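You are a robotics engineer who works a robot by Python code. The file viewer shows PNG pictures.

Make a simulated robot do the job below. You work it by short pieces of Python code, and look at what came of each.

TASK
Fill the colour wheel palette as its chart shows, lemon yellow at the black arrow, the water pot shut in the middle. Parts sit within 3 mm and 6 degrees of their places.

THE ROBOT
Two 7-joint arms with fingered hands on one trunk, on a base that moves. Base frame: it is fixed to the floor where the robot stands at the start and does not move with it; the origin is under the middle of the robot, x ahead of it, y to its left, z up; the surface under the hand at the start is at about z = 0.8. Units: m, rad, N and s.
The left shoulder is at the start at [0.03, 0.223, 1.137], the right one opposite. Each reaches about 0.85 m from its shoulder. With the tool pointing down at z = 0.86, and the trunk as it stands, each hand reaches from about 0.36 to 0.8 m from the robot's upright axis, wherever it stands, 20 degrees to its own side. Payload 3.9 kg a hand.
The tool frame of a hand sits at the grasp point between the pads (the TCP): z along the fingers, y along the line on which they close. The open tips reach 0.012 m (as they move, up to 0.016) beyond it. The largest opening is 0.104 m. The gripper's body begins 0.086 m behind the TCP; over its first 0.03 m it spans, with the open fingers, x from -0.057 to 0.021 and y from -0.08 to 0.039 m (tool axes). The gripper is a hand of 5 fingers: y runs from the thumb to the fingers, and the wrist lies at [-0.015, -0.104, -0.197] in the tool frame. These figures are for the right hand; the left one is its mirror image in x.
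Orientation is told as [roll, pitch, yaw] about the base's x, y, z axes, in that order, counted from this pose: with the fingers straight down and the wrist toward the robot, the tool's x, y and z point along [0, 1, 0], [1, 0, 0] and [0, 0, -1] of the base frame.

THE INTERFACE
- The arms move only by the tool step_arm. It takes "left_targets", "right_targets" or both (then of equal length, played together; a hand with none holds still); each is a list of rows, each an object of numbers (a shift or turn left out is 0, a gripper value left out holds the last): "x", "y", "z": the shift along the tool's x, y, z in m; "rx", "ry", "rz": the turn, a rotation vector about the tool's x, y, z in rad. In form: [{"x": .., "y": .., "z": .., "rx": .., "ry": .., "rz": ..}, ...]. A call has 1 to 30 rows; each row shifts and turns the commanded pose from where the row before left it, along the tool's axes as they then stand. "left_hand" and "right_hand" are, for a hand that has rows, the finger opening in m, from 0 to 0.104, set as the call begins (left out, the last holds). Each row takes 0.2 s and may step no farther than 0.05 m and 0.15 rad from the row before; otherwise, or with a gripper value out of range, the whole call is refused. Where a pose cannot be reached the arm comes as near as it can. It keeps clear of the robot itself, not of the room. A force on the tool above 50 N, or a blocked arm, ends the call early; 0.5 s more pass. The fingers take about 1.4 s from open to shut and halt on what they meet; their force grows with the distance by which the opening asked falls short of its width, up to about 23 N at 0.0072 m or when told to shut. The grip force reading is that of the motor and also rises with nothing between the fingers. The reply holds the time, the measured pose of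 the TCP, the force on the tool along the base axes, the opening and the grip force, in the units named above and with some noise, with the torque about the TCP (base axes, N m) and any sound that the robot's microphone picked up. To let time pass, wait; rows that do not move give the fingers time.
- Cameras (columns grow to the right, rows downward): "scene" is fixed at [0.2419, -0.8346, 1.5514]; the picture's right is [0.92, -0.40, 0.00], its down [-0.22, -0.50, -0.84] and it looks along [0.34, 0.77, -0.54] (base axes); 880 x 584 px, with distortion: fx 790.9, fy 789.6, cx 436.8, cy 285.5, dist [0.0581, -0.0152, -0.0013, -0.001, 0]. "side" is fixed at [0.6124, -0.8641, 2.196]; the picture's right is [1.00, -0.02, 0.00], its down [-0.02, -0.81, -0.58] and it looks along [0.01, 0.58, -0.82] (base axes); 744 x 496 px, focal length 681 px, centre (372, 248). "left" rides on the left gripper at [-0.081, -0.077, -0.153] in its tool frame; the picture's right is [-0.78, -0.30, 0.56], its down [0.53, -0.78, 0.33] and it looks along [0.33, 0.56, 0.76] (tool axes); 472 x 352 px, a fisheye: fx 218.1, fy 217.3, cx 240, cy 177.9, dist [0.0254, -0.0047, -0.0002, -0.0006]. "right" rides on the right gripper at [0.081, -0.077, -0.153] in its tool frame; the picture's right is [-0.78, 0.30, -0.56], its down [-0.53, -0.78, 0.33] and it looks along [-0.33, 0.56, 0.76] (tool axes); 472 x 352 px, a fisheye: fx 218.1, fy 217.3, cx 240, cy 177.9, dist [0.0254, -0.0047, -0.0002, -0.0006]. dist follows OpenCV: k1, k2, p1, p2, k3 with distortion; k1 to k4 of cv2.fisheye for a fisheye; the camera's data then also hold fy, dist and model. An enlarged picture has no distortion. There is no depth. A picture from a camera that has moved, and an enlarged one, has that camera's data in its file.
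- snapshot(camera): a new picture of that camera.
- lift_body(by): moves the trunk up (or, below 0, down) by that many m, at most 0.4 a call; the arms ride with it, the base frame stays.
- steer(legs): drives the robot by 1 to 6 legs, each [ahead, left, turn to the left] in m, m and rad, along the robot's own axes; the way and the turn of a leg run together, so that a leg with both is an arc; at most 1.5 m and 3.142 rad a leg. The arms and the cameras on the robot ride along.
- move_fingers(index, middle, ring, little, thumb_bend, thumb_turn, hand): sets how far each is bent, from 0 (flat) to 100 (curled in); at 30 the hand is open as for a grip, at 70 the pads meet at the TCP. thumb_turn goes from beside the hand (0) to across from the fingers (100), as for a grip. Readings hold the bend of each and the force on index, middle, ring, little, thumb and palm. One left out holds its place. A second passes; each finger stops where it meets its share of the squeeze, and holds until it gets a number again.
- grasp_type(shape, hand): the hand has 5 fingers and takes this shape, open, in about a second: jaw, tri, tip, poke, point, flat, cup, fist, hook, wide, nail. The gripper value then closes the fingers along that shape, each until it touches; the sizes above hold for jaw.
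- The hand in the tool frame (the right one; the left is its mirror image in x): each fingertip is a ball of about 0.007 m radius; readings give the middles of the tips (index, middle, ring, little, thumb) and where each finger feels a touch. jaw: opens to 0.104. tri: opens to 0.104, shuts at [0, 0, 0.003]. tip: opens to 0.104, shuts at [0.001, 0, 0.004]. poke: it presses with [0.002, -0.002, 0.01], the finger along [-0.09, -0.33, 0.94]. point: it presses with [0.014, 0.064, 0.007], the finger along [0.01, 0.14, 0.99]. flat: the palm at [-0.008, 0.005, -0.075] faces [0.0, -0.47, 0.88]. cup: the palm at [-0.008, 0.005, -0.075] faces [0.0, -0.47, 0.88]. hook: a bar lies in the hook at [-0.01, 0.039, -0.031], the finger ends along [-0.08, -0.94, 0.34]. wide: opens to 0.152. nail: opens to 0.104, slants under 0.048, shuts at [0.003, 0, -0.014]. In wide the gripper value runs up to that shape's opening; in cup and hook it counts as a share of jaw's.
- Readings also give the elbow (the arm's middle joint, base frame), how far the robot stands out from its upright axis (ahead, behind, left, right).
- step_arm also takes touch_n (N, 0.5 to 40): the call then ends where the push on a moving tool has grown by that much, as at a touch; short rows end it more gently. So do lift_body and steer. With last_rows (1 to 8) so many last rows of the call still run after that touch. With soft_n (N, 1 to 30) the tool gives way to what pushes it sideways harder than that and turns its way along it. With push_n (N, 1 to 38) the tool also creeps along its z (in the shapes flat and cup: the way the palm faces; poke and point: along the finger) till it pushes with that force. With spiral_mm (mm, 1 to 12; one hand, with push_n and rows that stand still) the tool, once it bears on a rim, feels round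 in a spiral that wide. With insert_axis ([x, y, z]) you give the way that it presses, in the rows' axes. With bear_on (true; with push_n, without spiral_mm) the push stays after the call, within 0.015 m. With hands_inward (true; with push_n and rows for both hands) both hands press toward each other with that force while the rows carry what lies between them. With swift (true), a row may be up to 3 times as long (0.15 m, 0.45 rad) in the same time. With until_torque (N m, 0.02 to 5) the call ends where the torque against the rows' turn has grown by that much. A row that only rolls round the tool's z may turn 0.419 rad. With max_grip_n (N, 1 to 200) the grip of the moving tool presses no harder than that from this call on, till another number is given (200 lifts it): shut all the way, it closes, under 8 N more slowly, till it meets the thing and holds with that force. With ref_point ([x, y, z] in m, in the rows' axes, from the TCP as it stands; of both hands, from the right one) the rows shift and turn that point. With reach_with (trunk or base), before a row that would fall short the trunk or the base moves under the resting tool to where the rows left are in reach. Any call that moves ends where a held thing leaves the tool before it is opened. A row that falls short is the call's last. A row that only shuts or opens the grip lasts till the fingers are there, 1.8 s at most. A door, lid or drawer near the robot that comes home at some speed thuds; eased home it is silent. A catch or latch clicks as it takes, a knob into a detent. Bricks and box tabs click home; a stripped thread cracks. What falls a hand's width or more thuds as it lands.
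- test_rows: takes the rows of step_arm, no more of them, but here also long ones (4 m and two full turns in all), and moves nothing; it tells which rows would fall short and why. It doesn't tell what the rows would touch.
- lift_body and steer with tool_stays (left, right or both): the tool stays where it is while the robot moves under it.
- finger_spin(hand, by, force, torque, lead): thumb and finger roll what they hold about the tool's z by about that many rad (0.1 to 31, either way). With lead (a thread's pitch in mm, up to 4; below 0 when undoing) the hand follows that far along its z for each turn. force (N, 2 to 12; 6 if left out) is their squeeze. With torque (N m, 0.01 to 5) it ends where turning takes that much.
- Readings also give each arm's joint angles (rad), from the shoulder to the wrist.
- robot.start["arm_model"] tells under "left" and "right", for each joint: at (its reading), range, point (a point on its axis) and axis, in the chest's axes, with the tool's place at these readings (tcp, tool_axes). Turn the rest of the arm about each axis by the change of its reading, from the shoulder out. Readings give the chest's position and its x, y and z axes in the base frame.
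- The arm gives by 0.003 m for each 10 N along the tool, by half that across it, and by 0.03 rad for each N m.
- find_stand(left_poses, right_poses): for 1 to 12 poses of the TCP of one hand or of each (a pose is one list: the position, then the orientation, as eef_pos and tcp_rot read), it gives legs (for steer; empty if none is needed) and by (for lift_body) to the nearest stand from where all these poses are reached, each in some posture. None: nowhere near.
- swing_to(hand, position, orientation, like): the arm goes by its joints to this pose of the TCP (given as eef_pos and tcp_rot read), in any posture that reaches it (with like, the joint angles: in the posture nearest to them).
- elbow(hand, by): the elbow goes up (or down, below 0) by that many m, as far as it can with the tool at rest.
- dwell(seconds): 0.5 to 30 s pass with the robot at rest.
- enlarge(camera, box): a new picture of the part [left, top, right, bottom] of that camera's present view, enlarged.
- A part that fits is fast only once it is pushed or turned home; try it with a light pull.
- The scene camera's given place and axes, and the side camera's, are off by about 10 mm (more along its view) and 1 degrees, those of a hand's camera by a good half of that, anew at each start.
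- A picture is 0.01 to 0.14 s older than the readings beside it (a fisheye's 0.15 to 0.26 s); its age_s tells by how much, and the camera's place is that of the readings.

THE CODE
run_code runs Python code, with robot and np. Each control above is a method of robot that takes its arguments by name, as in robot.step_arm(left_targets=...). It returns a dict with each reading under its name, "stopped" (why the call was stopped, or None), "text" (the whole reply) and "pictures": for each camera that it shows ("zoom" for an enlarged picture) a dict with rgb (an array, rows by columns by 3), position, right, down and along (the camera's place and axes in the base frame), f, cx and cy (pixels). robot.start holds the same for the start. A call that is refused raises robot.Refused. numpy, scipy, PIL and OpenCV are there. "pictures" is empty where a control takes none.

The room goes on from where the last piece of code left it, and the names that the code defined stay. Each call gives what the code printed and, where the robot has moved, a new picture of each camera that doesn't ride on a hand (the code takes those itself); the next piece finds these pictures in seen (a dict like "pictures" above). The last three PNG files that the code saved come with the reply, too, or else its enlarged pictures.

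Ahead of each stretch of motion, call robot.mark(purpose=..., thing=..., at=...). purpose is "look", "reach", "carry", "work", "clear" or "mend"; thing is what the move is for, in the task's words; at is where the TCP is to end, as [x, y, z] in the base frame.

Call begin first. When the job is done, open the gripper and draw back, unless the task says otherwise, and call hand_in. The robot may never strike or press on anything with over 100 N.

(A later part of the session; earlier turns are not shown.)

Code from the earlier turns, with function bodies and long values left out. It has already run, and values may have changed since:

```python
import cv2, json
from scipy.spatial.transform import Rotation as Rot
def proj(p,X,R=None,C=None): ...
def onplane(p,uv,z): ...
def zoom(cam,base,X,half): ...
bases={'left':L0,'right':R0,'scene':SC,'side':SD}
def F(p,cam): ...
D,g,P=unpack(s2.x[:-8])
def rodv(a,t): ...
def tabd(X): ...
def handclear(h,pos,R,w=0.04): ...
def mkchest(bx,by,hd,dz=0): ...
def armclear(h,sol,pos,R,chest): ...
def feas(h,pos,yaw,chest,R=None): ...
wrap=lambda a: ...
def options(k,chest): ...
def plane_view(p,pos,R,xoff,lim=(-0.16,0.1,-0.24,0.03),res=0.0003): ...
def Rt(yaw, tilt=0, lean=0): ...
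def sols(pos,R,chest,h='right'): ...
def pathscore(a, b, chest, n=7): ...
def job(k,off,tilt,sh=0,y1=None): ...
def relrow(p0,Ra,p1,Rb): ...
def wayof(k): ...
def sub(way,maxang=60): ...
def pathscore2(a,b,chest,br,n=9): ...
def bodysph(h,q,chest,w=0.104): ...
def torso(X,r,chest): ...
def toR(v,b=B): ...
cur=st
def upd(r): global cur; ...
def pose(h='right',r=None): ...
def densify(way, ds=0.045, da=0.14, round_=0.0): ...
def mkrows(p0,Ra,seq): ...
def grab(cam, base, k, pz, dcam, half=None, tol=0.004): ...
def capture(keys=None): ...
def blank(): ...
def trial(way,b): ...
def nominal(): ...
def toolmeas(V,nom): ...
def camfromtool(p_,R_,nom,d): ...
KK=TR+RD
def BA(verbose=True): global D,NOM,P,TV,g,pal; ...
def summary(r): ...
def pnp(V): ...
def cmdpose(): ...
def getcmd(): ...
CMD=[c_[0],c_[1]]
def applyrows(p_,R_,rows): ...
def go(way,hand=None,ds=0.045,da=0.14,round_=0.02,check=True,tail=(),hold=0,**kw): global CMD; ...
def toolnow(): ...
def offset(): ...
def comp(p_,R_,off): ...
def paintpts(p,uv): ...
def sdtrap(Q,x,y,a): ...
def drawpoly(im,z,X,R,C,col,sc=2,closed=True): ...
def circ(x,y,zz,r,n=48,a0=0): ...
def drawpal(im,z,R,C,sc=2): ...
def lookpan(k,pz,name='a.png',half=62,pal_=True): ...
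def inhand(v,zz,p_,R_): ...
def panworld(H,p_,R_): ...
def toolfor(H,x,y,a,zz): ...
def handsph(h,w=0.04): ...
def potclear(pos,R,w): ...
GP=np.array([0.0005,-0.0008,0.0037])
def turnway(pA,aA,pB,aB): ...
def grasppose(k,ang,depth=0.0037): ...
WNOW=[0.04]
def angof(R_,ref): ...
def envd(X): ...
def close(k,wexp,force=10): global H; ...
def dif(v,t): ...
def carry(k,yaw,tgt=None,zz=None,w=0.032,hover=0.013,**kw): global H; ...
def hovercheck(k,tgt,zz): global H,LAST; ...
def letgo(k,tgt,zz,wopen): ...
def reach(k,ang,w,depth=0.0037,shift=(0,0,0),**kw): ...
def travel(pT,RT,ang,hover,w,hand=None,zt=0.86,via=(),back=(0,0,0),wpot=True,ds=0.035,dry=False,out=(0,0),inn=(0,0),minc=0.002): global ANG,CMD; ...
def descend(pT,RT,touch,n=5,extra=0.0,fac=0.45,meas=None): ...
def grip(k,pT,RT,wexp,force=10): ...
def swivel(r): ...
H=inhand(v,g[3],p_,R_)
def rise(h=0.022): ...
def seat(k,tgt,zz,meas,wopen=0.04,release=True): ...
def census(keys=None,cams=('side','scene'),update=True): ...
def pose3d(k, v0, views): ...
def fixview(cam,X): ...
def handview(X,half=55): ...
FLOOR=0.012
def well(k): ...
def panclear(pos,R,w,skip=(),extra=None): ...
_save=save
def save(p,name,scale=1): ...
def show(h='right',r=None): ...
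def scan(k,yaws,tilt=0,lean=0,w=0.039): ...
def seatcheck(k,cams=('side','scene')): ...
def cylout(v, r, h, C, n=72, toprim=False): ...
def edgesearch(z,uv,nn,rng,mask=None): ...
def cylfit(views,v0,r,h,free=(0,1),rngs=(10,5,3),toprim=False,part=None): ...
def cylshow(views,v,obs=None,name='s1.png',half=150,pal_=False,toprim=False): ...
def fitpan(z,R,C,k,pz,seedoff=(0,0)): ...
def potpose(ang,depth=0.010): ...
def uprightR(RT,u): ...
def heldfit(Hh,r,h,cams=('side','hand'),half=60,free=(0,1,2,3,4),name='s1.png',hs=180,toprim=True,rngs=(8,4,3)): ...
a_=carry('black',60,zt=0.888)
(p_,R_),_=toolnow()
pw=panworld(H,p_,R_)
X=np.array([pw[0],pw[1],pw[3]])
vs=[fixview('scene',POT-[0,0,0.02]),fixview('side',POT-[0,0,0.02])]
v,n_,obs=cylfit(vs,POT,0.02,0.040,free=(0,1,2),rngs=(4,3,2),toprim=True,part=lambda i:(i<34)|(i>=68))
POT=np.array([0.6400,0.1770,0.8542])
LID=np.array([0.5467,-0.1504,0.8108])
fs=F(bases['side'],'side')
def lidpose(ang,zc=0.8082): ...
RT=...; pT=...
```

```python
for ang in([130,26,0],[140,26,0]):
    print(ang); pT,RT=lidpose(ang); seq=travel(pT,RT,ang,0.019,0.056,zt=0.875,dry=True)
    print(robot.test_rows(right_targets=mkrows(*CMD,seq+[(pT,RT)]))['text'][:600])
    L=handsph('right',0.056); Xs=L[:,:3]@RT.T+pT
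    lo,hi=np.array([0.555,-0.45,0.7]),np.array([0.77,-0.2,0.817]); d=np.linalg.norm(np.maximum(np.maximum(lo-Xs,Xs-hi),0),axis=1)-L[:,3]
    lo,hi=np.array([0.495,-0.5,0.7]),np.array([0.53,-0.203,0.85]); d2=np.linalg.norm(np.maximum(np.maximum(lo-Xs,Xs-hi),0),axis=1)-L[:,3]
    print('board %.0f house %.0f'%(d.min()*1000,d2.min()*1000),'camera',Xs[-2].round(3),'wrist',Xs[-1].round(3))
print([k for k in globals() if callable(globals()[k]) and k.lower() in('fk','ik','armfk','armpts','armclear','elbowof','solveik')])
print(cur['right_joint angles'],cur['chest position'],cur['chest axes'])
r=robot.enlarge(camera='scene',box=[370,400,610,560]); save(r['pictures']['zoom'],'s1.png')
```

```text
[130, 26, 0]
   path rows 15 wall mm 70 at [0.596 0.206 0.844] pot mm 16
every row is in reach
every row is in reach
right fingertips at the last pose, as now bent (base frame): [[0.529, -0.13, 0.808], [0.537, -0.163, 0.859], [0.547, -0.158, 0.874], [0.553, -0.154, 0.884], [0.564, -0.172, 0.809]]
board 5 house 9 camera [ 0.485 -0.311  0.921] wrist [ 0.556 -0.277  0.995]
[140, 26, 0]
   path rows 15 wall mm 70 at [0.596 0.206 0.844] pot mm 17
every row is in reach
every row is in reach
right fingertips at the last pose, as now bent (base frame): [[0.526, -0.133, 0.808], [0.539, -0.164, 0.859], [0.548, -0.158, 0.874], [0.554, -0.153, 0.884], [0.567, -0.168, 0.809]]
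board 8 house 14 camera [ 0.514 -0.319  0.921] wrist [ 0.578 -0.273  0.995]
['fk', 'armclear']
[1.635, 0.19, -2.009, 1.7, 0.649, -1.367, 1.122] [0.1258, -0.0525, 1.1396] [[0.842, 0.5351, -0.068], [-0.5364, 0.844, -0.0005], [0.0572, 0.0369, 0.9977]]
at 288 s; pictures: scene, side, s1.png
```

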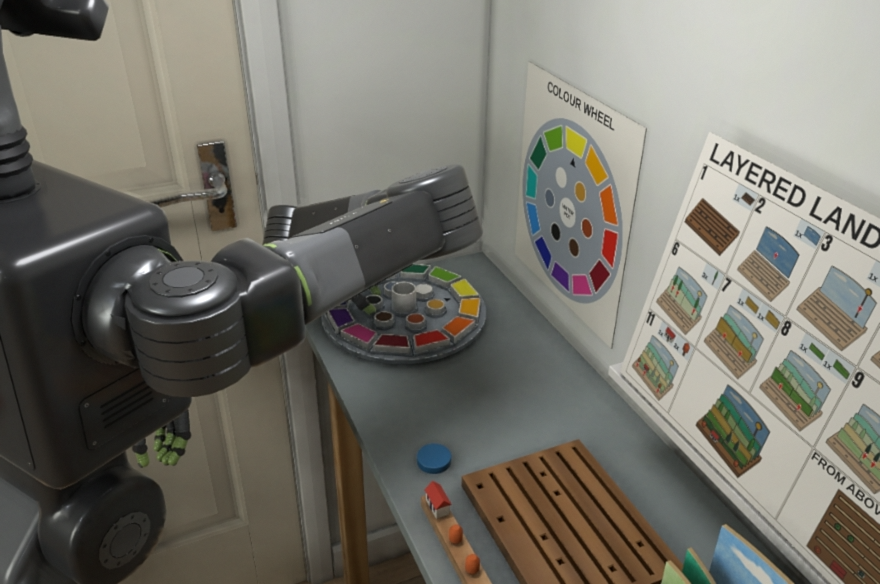

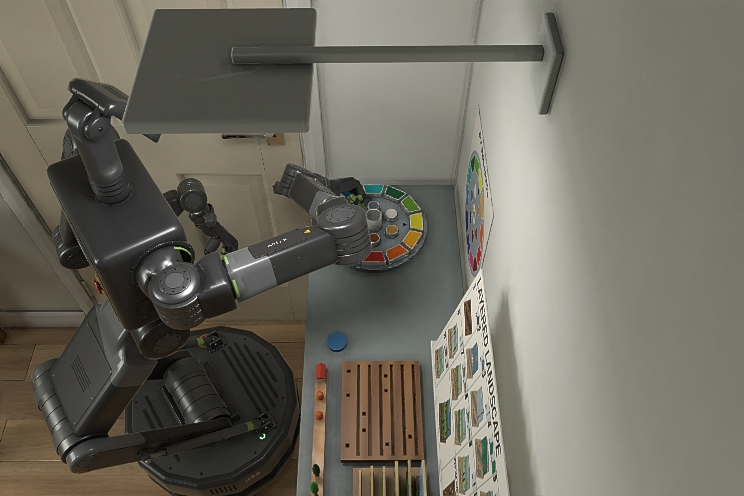

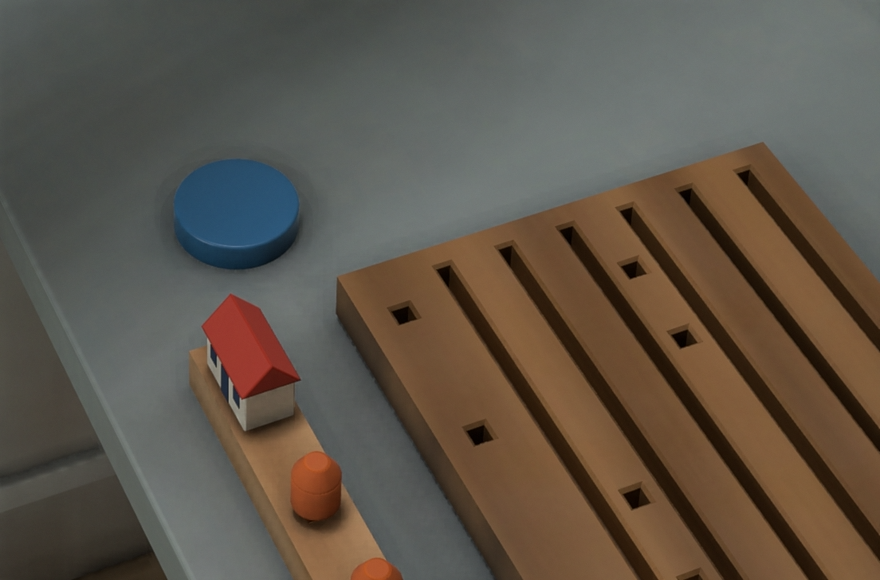

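```python
zs=F(r['pictures']['zoom'],'scene')
z2,_=zoom('side',fs,[0.535,-0.2,0.82],62); save(z2,'s2.png'); z2f=F(z2,'side')
print('board corner top',onplane(zs,np.array([[337,278.]]),0.817).round(4),'bottom',onplane(zs,np.array([[337,316.]]),0.801).round(4))
for zz in(0.835,0.84,0.845,0.85): print(zz,'ridge',onplane(zs,np.array([[232,295.],[272,367]]),zz).round(3).tolist(), proj(z2f,onplane(zs,np.array([[232,295.],[272,367]]),zz)).round(0).tolist())
for ang in([145,24,0],[155,24,0],[165,24,0]):
    pT,RT=lidpose(ang); seq=travel(pT,RT,ang,0.019,0.056,zt=0.875,dry=True)
    L=handsph('right',0.056); Xs=L[:,:3]@RT.T+pT
    lo,hi=np.array([0.555,-0.45,0.7]),np.array([0.77,-0.2,0.817]); d=np.linalg.norm(np.maximum(np.maximum(lo-Xs,Xs-hi),0),axis=1)-L[:,3]
    lo,hi=np.array([0.495,-0.5,0.7]),np.array([0.53,-0.203,0.85]); d2=np.linalg.norm(np.maximum(np.maximum(lo-Xs,Xs-hi),0),axis=1)-L[:,3]
    print(ang,'board %.0f house %.0f'%(d.min()*1000,d2.min()*1000),'camera',Xs[-2].round(3),'wrist',Xs[-1].round(3))
```

```text
board corner top [[ 0.561 -0.203  0.817]] bottom [[ 0.5603 -0.2053  0.801 ]]
0.835 ridge [[0.518, -0.211, 0.835], [0.517, -0.245, 0.835]] [[325.0, 258.0], [321.0, 344.0]]
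0.84 ridge [[0.516, -0.215, 0.84], [0.515, -0.249, 0.84]] [[318.0, 263.0], [314.0, 349.0]]
0.845 ridge [[0.514, -0.22, 0.845], [0.513, -0.253, 0.845]] [[312.0, 268.0], [308.0, 353.0]]
0.85 ridge [[0.512, -0.224, 0.85], [0.511, -0.257, 0.85]] [[305.0, 273.0], [301.0, 358.0]]
   path rows 15 wall mm 70 at [0.596 0.206 0.844] pot mm 17
every row is in reach
[145, 24, 0] board 11 house 20 camera [ 0.531 -0.318  0.926] wrist [ 0.593 -0.265  0.998]
   path rows 16 wall mm 70 at [0.596 0.206 0.844] pot mm 18
every row is in reach
[155, 24, 0] board 16 house 25 camera [ 0.56  -0.318  0.926] wrist [ 0.612 -0.255  0.998]
   path rows 17 wall mm 67 at [ 0.546 -0.151  0.831] pot mm 18
every row is in reach
[165, 24, 0] board 22 house 20 camera [ 0.589 -0.313  0.926] wrist [ 0.629 -0.242  0.998]
at 288 s; pictures: scene, side, s2.png
```

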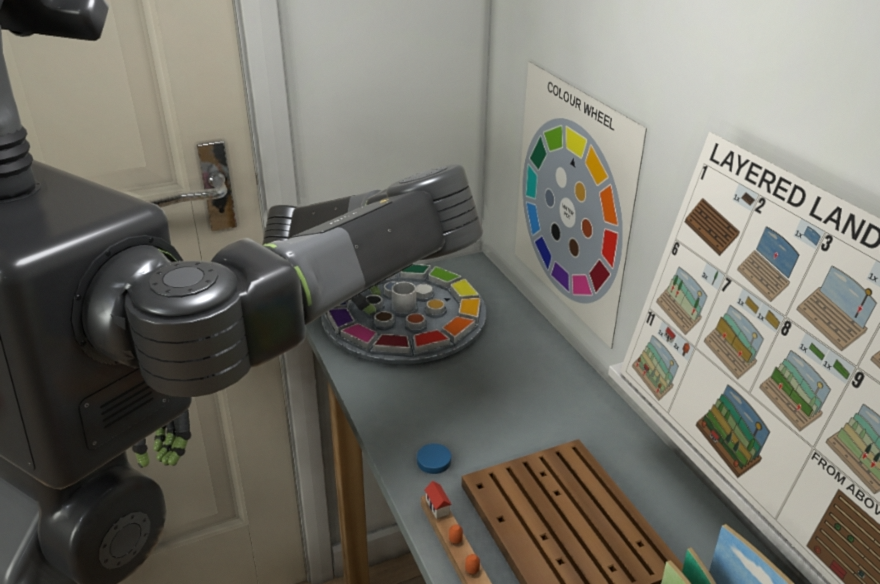

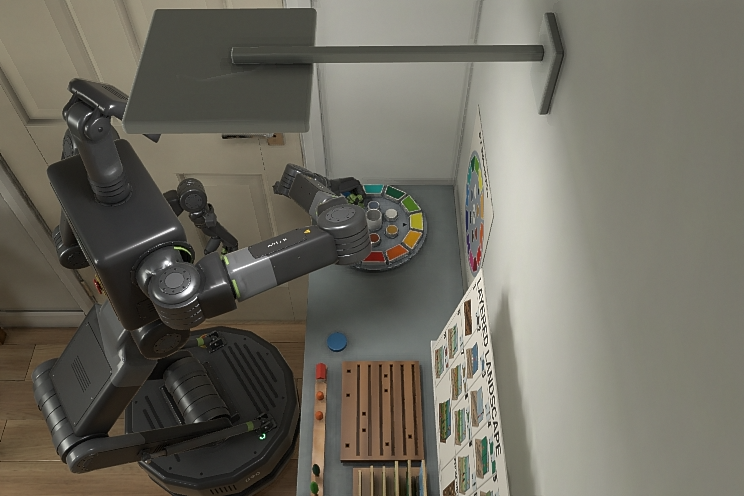

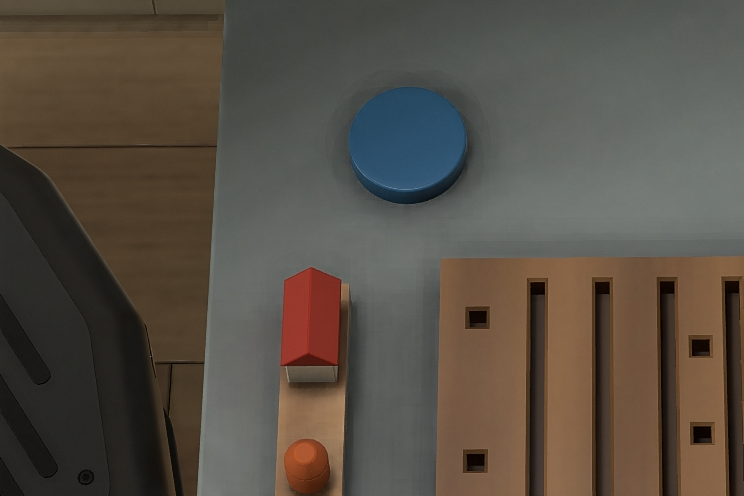

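```python
angL=[146,24,0]; pT,RT=lidpose(angL)
robot.mark(purpose='reach',thing='lid of the water pot',at=pT.round(4).tolist())
rise(0.02)
travel(pT,RT,angL,0.019,0.056,hand=0.056,zt=0.875); WNOW[0]=0.056
vs=[handview(LID,60),fixview('side',LID)]
v,n_,obs=cylfit(vs[:1],LID,0.0224,0.0104,free=(0,1),rngs=(8,4,3),toprim=True); print('lid from hover',((v[:3]-LID)*1000).round(1),n_); cylshow(vs,v,half=180,toprim=True)
print(cur['right_elbow'],{k:cur[k] for k in cur if 'tip' in k and 'right' in k})
for k in['black','white']:
    vv,info,_=fitpan(*fixview('side',np.r_[well(k)[:2],0.827]),k,np.r_[well(k),g[3]+FLOOR]); print(k,dif(vv,well(k)),info)
```

```text
t 289.3  pos [0.5949, 0.2059, 0.8482] F [-1.1, 0.3, 0.1] w 0.0392 ff [0.0, 0.0, 0.1, 0.0, 0.0, 0.0] elb z 1.1403
   rows 2 meas-cmd mm [-1.5  0.2  1.3] deg [0.02 0.02 0.02]
   path rows 15 wall mm 73 at [0.596 0.203 0.854] pot mm 17
t 293.8  pos [0.5467, -0.1491, 0.83] F [-0.5, 0.2, -0.1] w 0.0533 ff [0.0, 0.0, 0.0, 0.0, 0.0, 0.1] elb z 1.125
   rows 16 meas-cmd mm [ 1.2  1.7 -0.8] deg [-0.06 -0.1  -0.3 ]
lid from hover [ 0.7 -0.4  0. ] (105, 108)
[0.4467, -0.5041, 1.125] {'right_fingertips': [[-0.0001, 0.0339, 0.0037], [-0.0093, -0.0037, -0.0476], [-0.0253, -0.0071, -0.055], [-0.0366, -0.008, -0.0625], [-0.0009, -0.0356, 0.0034]]}
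black [0.2 0.5 0. ] (150, 150, 0.17)
white [0.4 0.  0. ] (71, 82)
at 294 s; pictures: scene, side, s1.png
```

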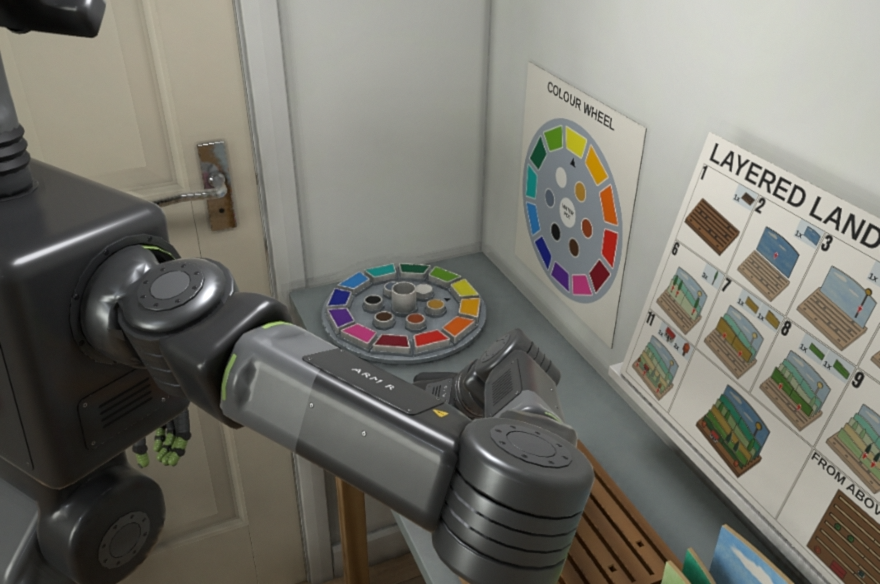

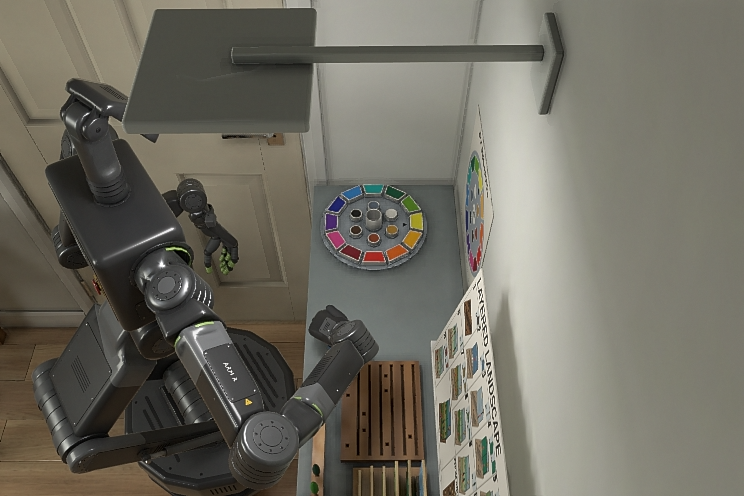

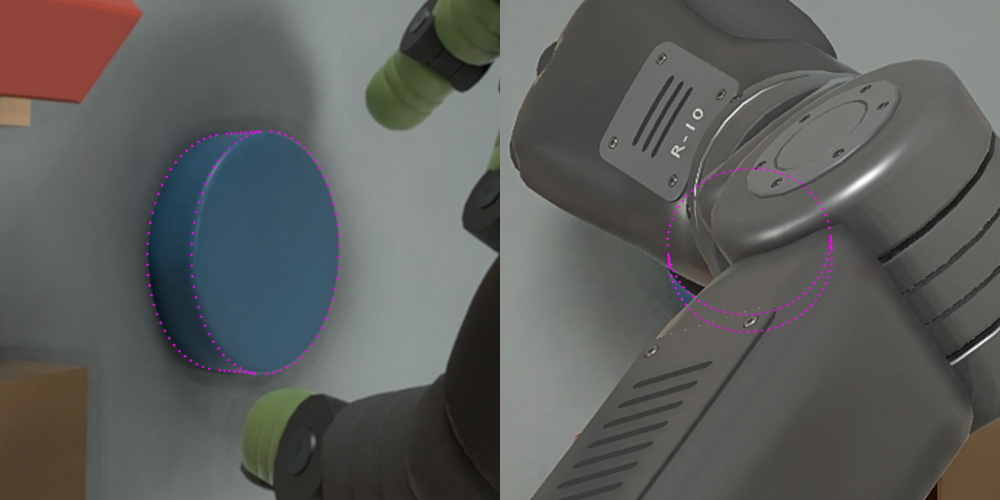

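```python
def survey():
    for k in KK:
        X=np.r_[well(k)[:2],0.827]
        try:
            if k=='white':
                v,n_,_=cylfit([fixview(c,X) for c in('side','scene')],X,0.0149,0.0133,free=(0,1,2,3,4),rngs=(5,3,2),toprim=True,part=lambda i:(i<34)|(i>=68)); print('%-8s'%k,((v[:3]-X)*1000).round(1),np.degrees(v[3:5]).round(1),n_)
            else:
                v,n_,q=pose3d(k,np.r_[well(k),g[3]+FLOOR],[(*fixview(c,X),(0,0)) for c in('side','scene')]); print('%-8s'%k,dif(v[:3],well(k)),'dz %.1f'%((v[3]-g[3]-FLOOR)*1000),np.degrees(v[4:6]).round(1),n_,round(q,2))
        except Exception as e: print(k,'failed',e)
survey()
vs=[fixview('scene',POT-[0,0,0.02]),fixview('side',POT-[0,0,0.02])]
v,n_,obs=cylfit(vs,POT,0.02,0.040,free=(0,1,2,3,4),rngs=(3,2,2),toprim=True,part=lambda i:(i<34)|(i>=68)); print('pot',v[:3].round(4),np.degrees(v[3:5]).round(1),n_)
r=robot.enlarge(camera='scene',box=[470,100,690,320]); save(r['pictures']['zoom'],'s1.png')
r=robot.enlarge(camera='side',box=[305,178,443,274]); save(r['pictures']['zoom'],'s2.png')
r=robot.enlarge(camera='scene',box=[315,250,495,370]); save(r['pictures']['zoom'],'s3.png')
```

```text
lemon    [ 0.4  0.3 -0.1] dz -0.1 [-0.2 -0.7] [292, 327] 0.98
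amber    [0.7 0.4 0.3] dz -0.1 [-0.   0.6] [267, 373] 1.0
orange   [-0.3 -0.4  0.2] dz -0.2 [-0.1  0.3] [288, 361] 1.0
red      [ 0.2  0.5 -0.8] dz -0.3 [-0.8 -0.3] [322, 446] 1.0
crimson  [-0.4  0.2  0.4] dz 0.0 [-0.9  0.7] [288, 460] 1.0
pink     [ 0.3  0.4 -0.1] dz -0.1 [-0. -0.] [265, 402] 1.0
purple   [ 0.5  0.2 -0.1] dz -0.2 [-0.7 -0.3] [289, 363] 0.99
dblue    [-0.1 -0.2 -0.2] dz -0.2 [-0.8  0.5] [243, 357] 1.0
lblue    [ 0.1  0.3 -0.6] dz -0.2 [-0.3  0.1] [266, 346] 1.0
teal     [0.3 0.3 0.3] dz -0.3 [-0.4 -0.4] [295, 383] 0.96
dgreen   [ 0.1 -0.2  0.1] dz -0.3 [-1.   0.7] [267, 384] 0.99
lgreen   [0.5 0.4 0.2] dz -0.2 [-0.2  0.4] [244, 359] 0.99
ochre    [ 0.7  0.4 -0. ] dz -0.1 [-0.1  0.2] [156, 212] 1.0
sienna   [-0.2  0.5  0. ] dz -0.1 [-0.7  0.3] [157, 217] 1.0
brown    [-0.1 -0.5  0. ] dz -0.1 [-0.9  0.3] [154, 217] 1.0
black    [ 0.2  0.6 -0. ] dz -0.2 [-1.   0.6] [150, 209] 1.0
grey     [0.1 5.5 0. ] dz -6.0 [0.4 0.4] [148, 132] 0.49
white    [ 0.4 -0.  -0. ] [0.5 0. ] (158, 160)
pot [0.6399 0.1768 0.8544] [ 0.1 -0.2] (165, 166)
at 294 s; pictures: s1.png, s2.png, s3.png
```

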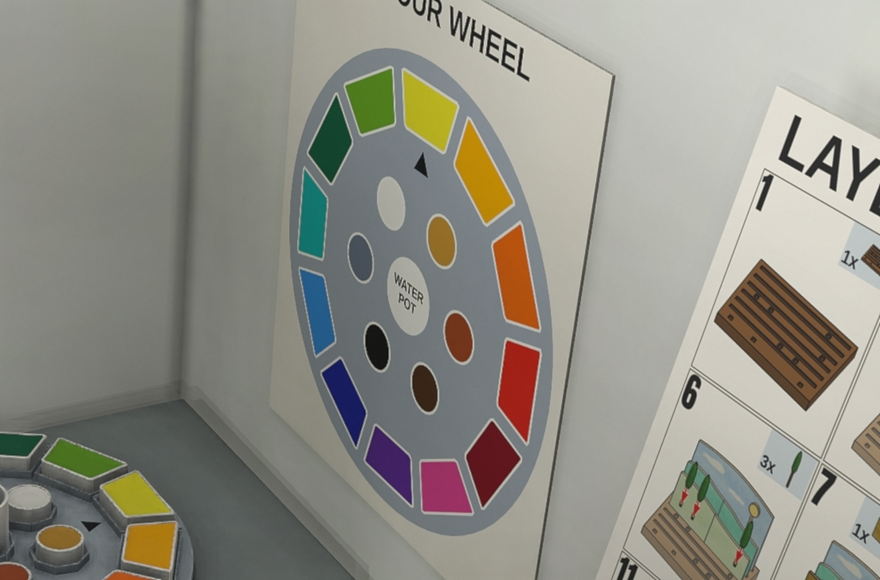

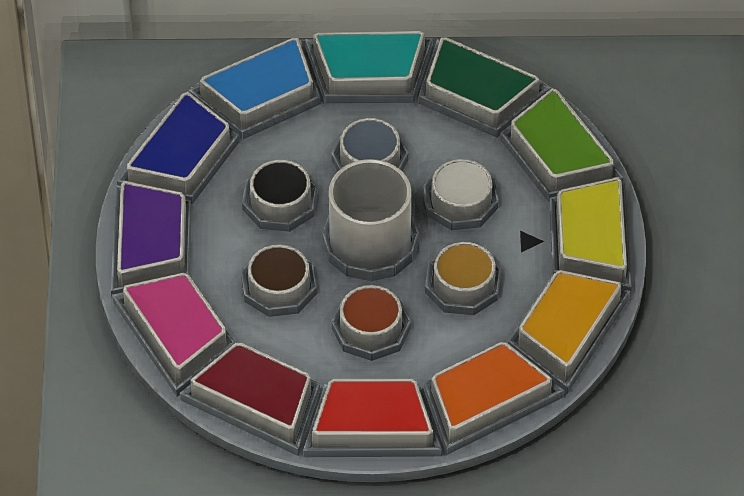

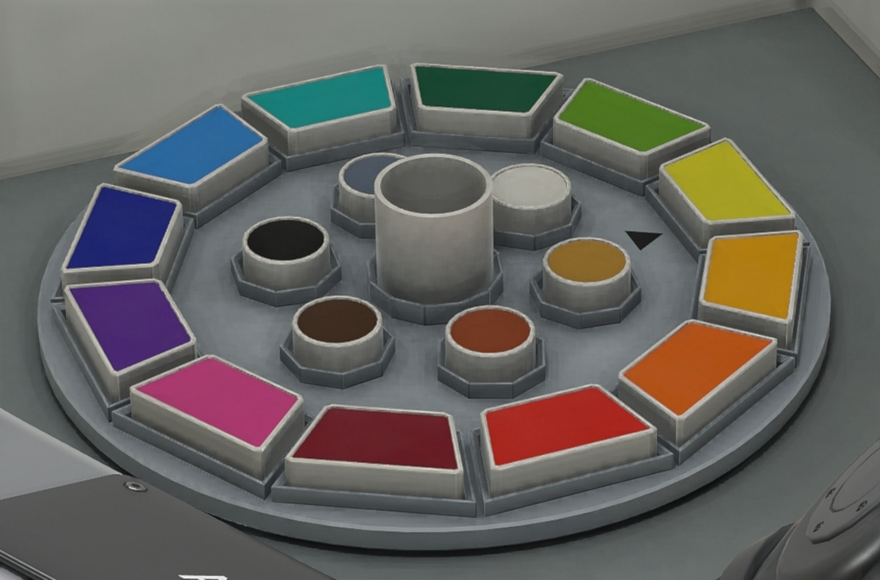

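```python
POT=np.array([0.6399,0.1768,0.8544]); LID=np.array([0.5471,-0.1506,0.8108])
pT=np.r_[LID[:2],0.8080]-RT@np.array([0,-0.0006,0.0036])
r=descend(pT,RT,2.5,n=6,extra=0.0)
p_,R_=toolnow()[0]; tips=np.array(cur['right_fingertips'])[[0,4]]@R_.T+p_; print('   tips',tips.round(4),'mid-lid',((tips.mean(0)-LID)*1000).round(1),cur['right_touch'])
vs=[handview(LID,60)]
v,n_,obs=cylfit(vs[:1],LID,0.0224,0.0104,free=(0,1,2),rngs=(8,4,3),toprim=True); print('lid',((v[:3]-LID)*1000).round(1),n_,'in tool',(R_.T@(v[:3]-p_)*1000).round(1)); cylshow(vs,v,half=200,toprim=True)
```

```text
t 295.7  pos [0.5449, -0.1512, 0.8119] F [-0.3, -0.8, 0.6] w 0.0561 ff [0.0, 0.0, 0.0, 0.0, 1.2, 0.0] elb z 1.1265
   rows 7 meas-cmd mm [-0.8  0.9  0.1] deg [-0.11 -0.24  0.05]
   tips [[ 0.5164 -0.1311  0.8072]
 [ 0.5755 -0.1701  0.8093]] mid-lid [-1.1 -0.  -2.5] [None, None, None, None, [0.0021, -0.0393, 0.0119]]
lid [ 0.   0.2 -0. ] (105, 114) in tool [-2.1 -1.1  2.2]
at 296 s; pictures: scene, side, s1.png
```

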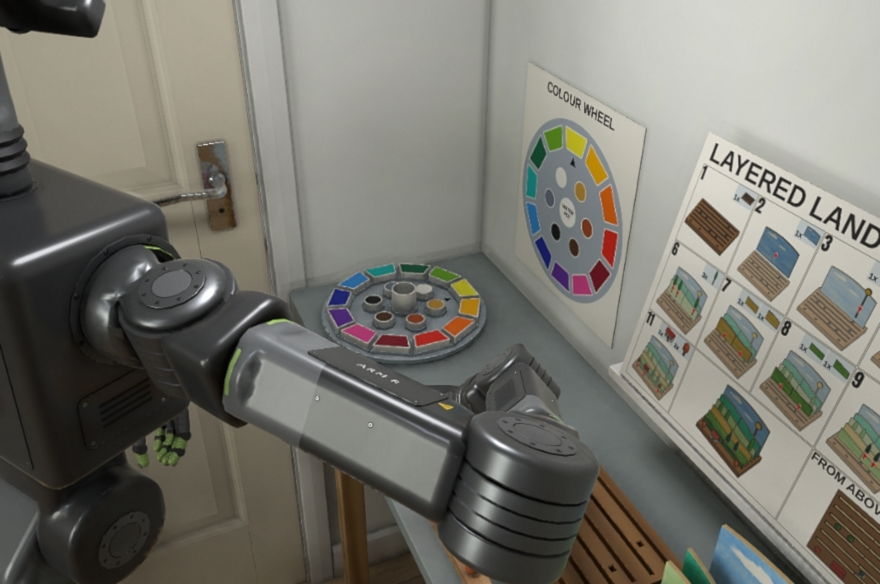

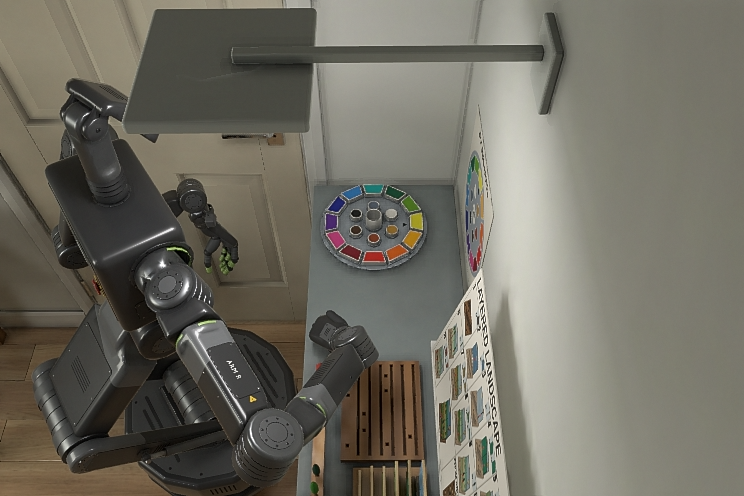

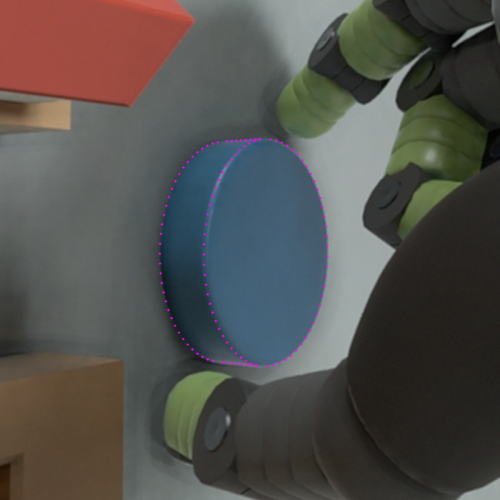

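```python
r=go([],hand=0.0,hold=1,max_grip_n=10,check=False); WNOW[0]=0; print(r['right_touch'],r['right_fingertips'])
(p_,R_),_=toolnow(); tips=np.array(cur['right_fingertips'])[[0,4]]@R_.T+p_; print('   tips',tips.round(4))
vs=[handview(LID,60)]
v,n_,obs=cylfit(vs,LID,0.0224,0.0104,free=(0,1,2,3,4),rngs=(8,4,3),toprim=True); print('lid',((v[:3]-LID)*1000).round(1),np.degrees(v[3:5]).round(1),n_,'in tool',(R_.T@(v[:3]-p_)*1000).round(1)); cylshow(vs,v,half=200,toprim=True)
```

```text
t 296.6  pos [0.5448, -0.1514, 0.812] F [-0.3, -0.8, 3.2] w 0.0416 ff [2.1, 0.0, 0.1, 0.0, 2.7, 0.0] elb z 1.1258
   rows 1 meas-cmd mm [-0.9  0.7  0.2] deg [-0.11 -0.24 -0.01]
[[0.0005, 0.0253, 0.0081], None, None, None, [0.0008, -0.03, 0.0088]] [[0.0002, 0.0275, 0.0039], [-0.0093, -0.0037, -0.0476], [-0.0253, -0.0071, -0.055], [-0.0366, -0.008, -0.0625], [-0.0008, -0.0299, 0.0027]]
   tips [[ 0.5225 -0.1359  0.8083]
 [ 0.5704 -0.1675  0.81  ]]
lid [-0.4  1.6 -0.8] [ 0.2 -1.1] (94, 99) in tool [-2.8  0.1  3.5]
at 297 s; pictures: scene, side, s1.png
```

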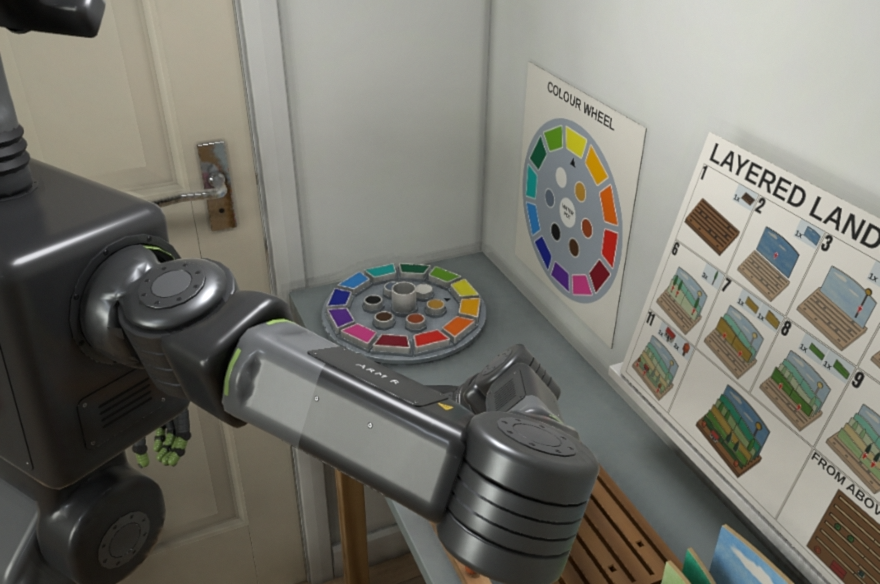

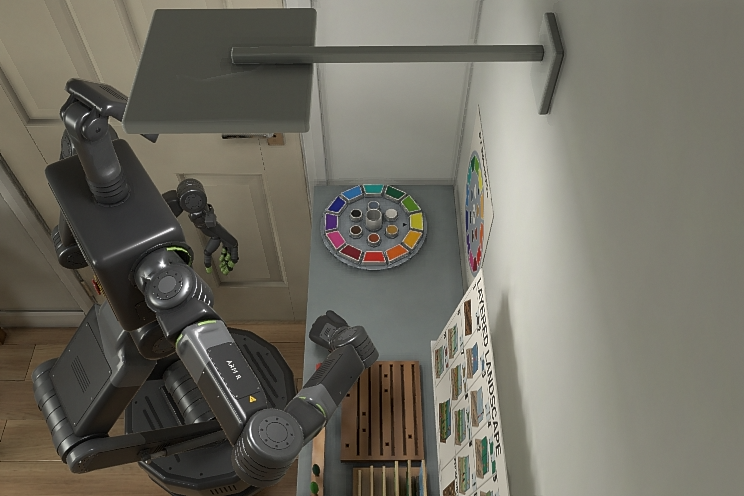

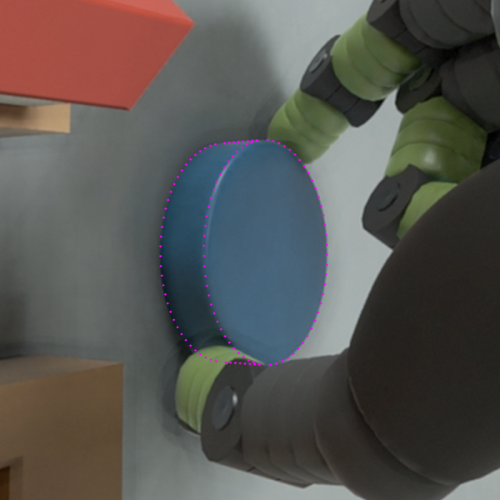

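```python
r=robot.snapshot(camera='right'); print({k:r[k] for k in r if k.startswith('right') or k=='time_s'}); print(r['text'][:300])
if 'right_finger forces' not in r:
    r=go([],hold=2,check=False); print(r['right_touch'],r['right_fingertips'],r['right_grip_width'])
```

```text
{}
taken
t 297.6  pos [0.545, -0.1513, 0.8119] F [0.4, -0.7, 2.1] w 0.0405 ff [10.5, 0.0, 0.0, 0.0, 10.5, 0.0] elb z 1.1261
   rows 2 meas-cmd mm [-0.7  0.8  0.1] deg [-0.11 -0.24 -0.01]
[[0.0, 0.0229, 0.004], None, None, None, [-0.0006, -0.0243, 0.0047]] [[-0.0002, 0.0258, 0.004], [-0.0075, -0.0048, -0.0546], [-0.0247, -0.0072, -0.0635], [-0.0357, -0.0076, -0.0684], [0.0, -0.0289, 0.0029]] 0.0405
at 298 s; pictures: scene, side
```

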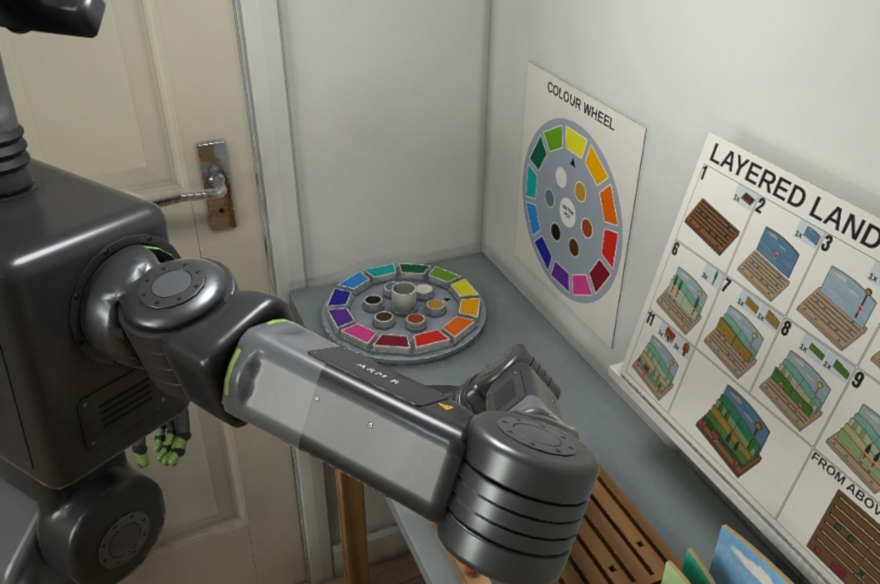

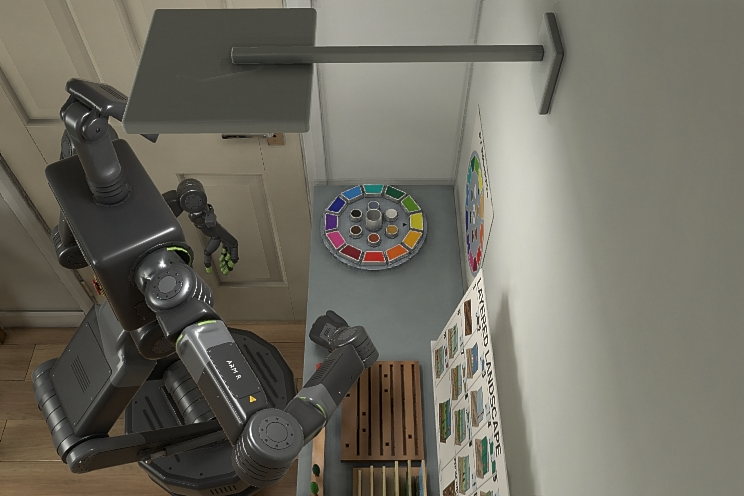

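```python
LH=0.0104; LR=0.0224
(p_,R_),_=toolnow()
v,n_,obs=cylfit([handview(LID,60)],LID,LR,LH,free=(0,1,3,4),rngs=(8,4,3),toprim=True); print('lid',((v[:3]-LID)*1000).round(1),np.degrees(v[3:5]).round(1),n_,'in tool',(R_.T@(v[:3]-p_)*1000).round(1))
HL=dict(t=R_.T@(v[:3]-p_),u=R_.T@Rot.from_rotvec([v[3],v[4],0]).apply([0,0,1]))
angQ=[88,24,0]; RT=Rt(*angQ); pT=POT+[0,0,0.002]-RT@HL['t']
robot.mark(purpose='carry',thing='lid of the water pot',at=pT.round(4).tolist())
rise(0.015); print(cur['right_touch'])
HL2,meas,v,vs=heldfit(HL,LR,LH,cams=('hand',),hs=200)
print((HL2['t']*1000).round(1))
```

```text
lid [-0.6  0.6  0. ] [-0.5 -0.9] (78, 82) in tool [-2.2 -0.2  2.2]
t 298.5  pos [0.546, -0.1525, 0.8262] F [-0.7, 0.7, -0.8] w 0.0408 ff [4.8, 0.0, 0.0, 0.0, 4.8, 0.0] elb z 1.1282
   rows 2 meas-cmd mm [ 0.3 -0.4 -0.6] deg [-0.08 -0.19  0.05]
[[0.0009, 0.0214, 0.0036], None, None, None, [0.0002, -0.0225, 0.0027]]
   held: top [ 0.548  -0.151   0.8235] bottom [ 0.548  -0.1511  0.8131] tip deg [-0.7  0.3] slip [ 0.4 -0.1 -0.4] (76, 94)
[-2.2 -0.6  2.6]
at 299 s; pictures: scene, side, s1.png
```

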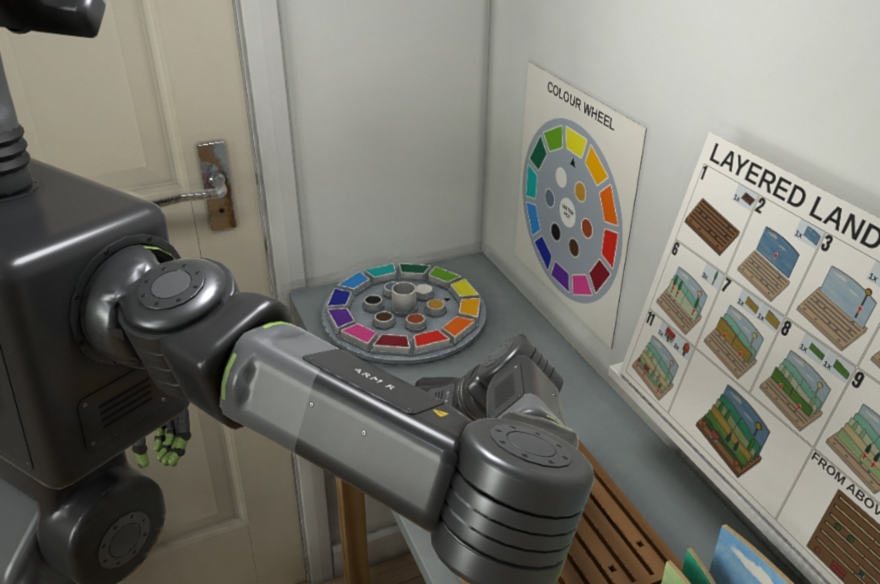

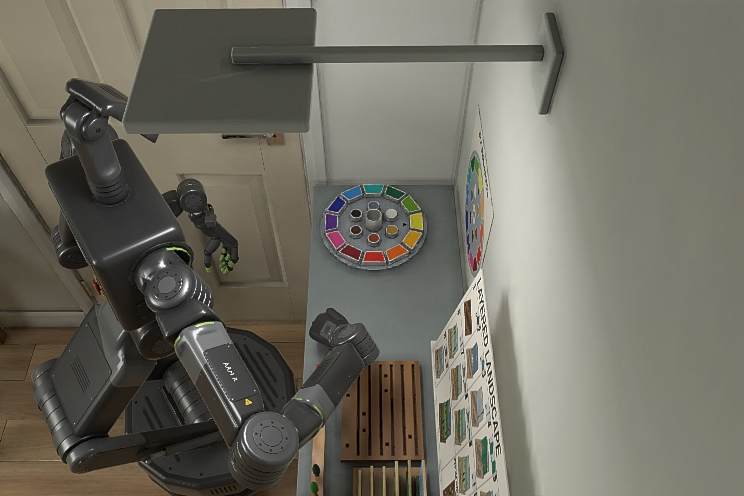

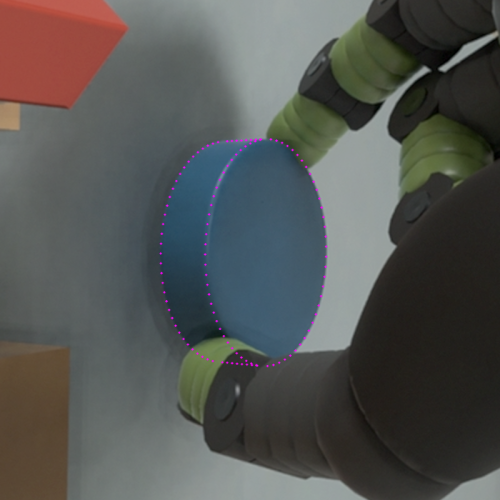

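```python
HL=HL2; pT=POT+[0,0,0.002]-RT@HL['t']
travel(pT,RT,angQ,0.015,0.046,zt=0.875,wpot=False); print(cur['right_touch'])
HL2,meas,v,vs=heldfit(HL,LR,LH,cams=('side','hand'),hs=170)
print((HL2['t']*1000).round(1),'lid - pot',((v[:3]-POT)*1000).round(1))
```

```text
path rows 14 wall mm 100 at [ 0.546 -0.152  0.836] pot mm 9
t 302.9  pos [0.6342, 0.1773, 0.8733] F [0.0, 0.2, 0.7] w 0.0399 ff [4.2, 0.1, 0.0, 0.0, 4.2, 0.1] elb z 1.1406
   rows 15 meas-cmd mm [-2.7 -0.2  0.4] deg [0.12 0.05 0.06]
[[0.0006, 0.0207, 0.0048], None, None, None, [-0.0011, -0.0232, 0.0026]]
   held: top [0.6378 0.176  0.8711] bottom [0.6376 0.1759 0.8607] tip deg [-0.7  0.8] slip [ 0.1 -0.5 -0.1] (117, 137)
[-2.2 -1.1  2.8] lid - pot [-2.1 -0.8 16.7]
at 303 s; pictures: scene, side, s1.png
```

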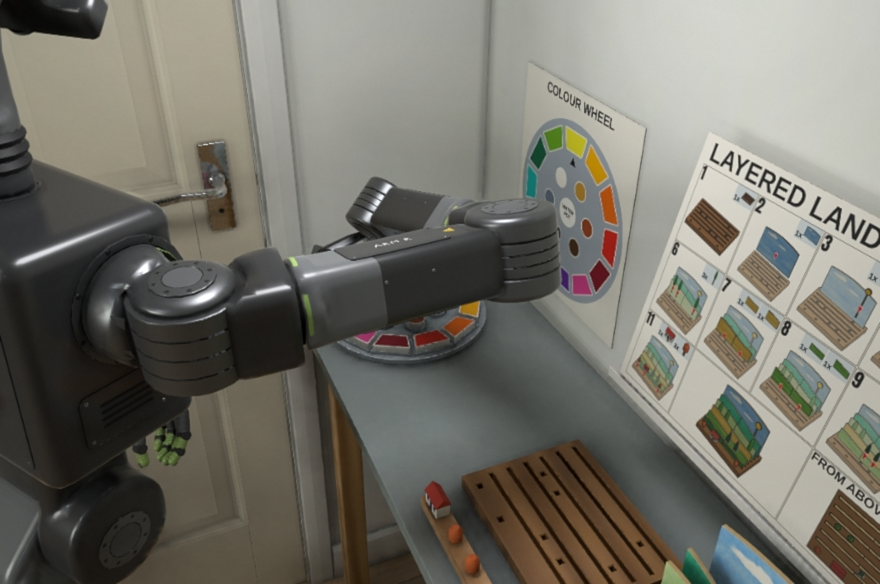

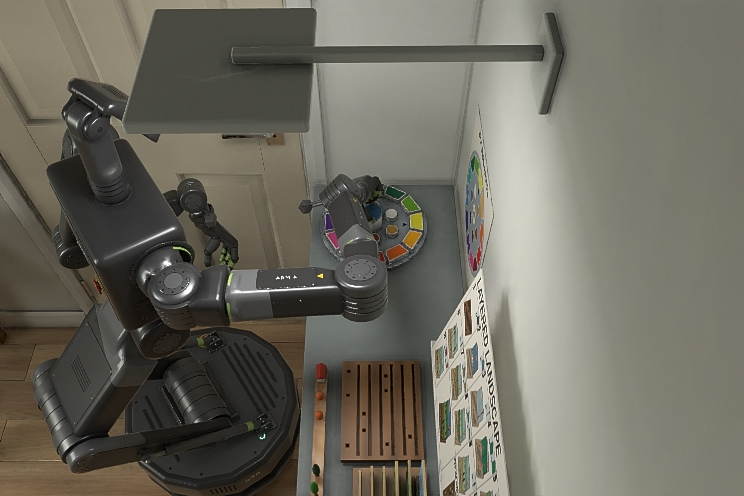

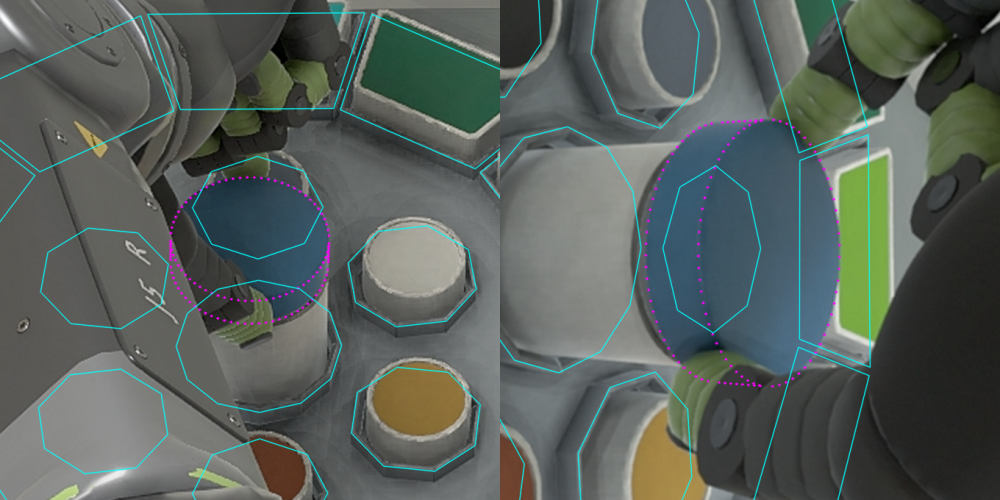

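```python
def relmeas(vl,name='s1.png'):
    X=vl[:3]; vS=fixview('side',X-[0,0,0.02]); vH=handview(X-[0,0,0.02],62)
    sides=lambda i:(i>=68)&(i<84)
    pS,n1,_=cylfit([vS],POT,0.02,0.036,free=(0,),rngs=(5,3,2),part=lambda i:sides(i)&(i%8!=4))
    lS,n2,_=cylfit([vS],vl[:5],LR,LH,free=(0,1),rngs=(5,3,2),toprim=False)
    pH,n3,_=cylfit([vH],POT,0.02,0.036,free=(1,5),rngs=(6,4,3),part=sides)
    lH,n4,_=cylfit([vH],vl[:5],LR,LH,free=(1,2),rngs=(6,4,3),toprim=True)
    print('side: pot x %.1f lid x %.1f'%((pS[0]-POT[0])*1e3,(lS[0]-POT[0])*1e3),n1,n2,'| hand: pot y %.1f (r %.1f) lid y %.1f z %.1f'%((pH[1]-POT[1])*1e3,pH[5]*1e3,(lH[1]-POT[1])*1e3,(lH[2]-POT[2])*1e3),n3,n4)
    T_=[]
    for (z,R,C),vv in((vS,(pS,lS)),(vH,(pH,lH))):
        im=cv2.resize(z['rgb'],None,fx=2,fy=2,interpolation=cv2.INTER_CUBIC); im=np.clip((im/255.)**0.7*255,0,255).astype(np.uint8)
        for w,col in zip(vv,((255,255,0),(255,0,255))):
            for u in proj(z,cylout(w[:5],w[5],w[6],C,toprim=True)[0],R,C): cv2.circle(im,tuple(np.round((u*2-0.5)*8).astype(int)),8,col,-1,cv2.LINE_AA,3)
        c=np.round(proj(z,X-[0,0,0.02],R,C)[0]*2).astype(int); hh=170 if z is vS[0] else 300; im=cv2.copyMakeBorder(im,hh,hh,hh,hh,cv2.BORDER_CONSTANT)
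        T_.append(cv2.resize(im[c[1]:c[1]+2*hh,c[0]:c[0]+2*hh],(700,700),interpolation=cv2.INTER_CUBIC))
    _save(np.hstack(T_),name); return np.array([lS[0]-pS[0],lH[1]-pH[1]])
print(relmeas(v)*1000); print((np.array(cur['right_eef_pos'])-CMD[0])*1000,(toolnow()[0][0]-CMD[0])*1000,(meas[0]-CMD[0])*1000)
```

```text
side: pot x 0.3 lid x -2.2 (7, 8) (54, 58) | hand: pot y -0.1 (r 20.1) lid y -0.8 z 16.6 (15, 16) (59, 66)
[-2.5288 -0.6741]
[-2.6704 -0.2177  0.3798] [-2.2448 -0.2534 -0.1811] [-2.2448 -0.2534 -0.1811]
at 303 s; pictures: s1.png
```

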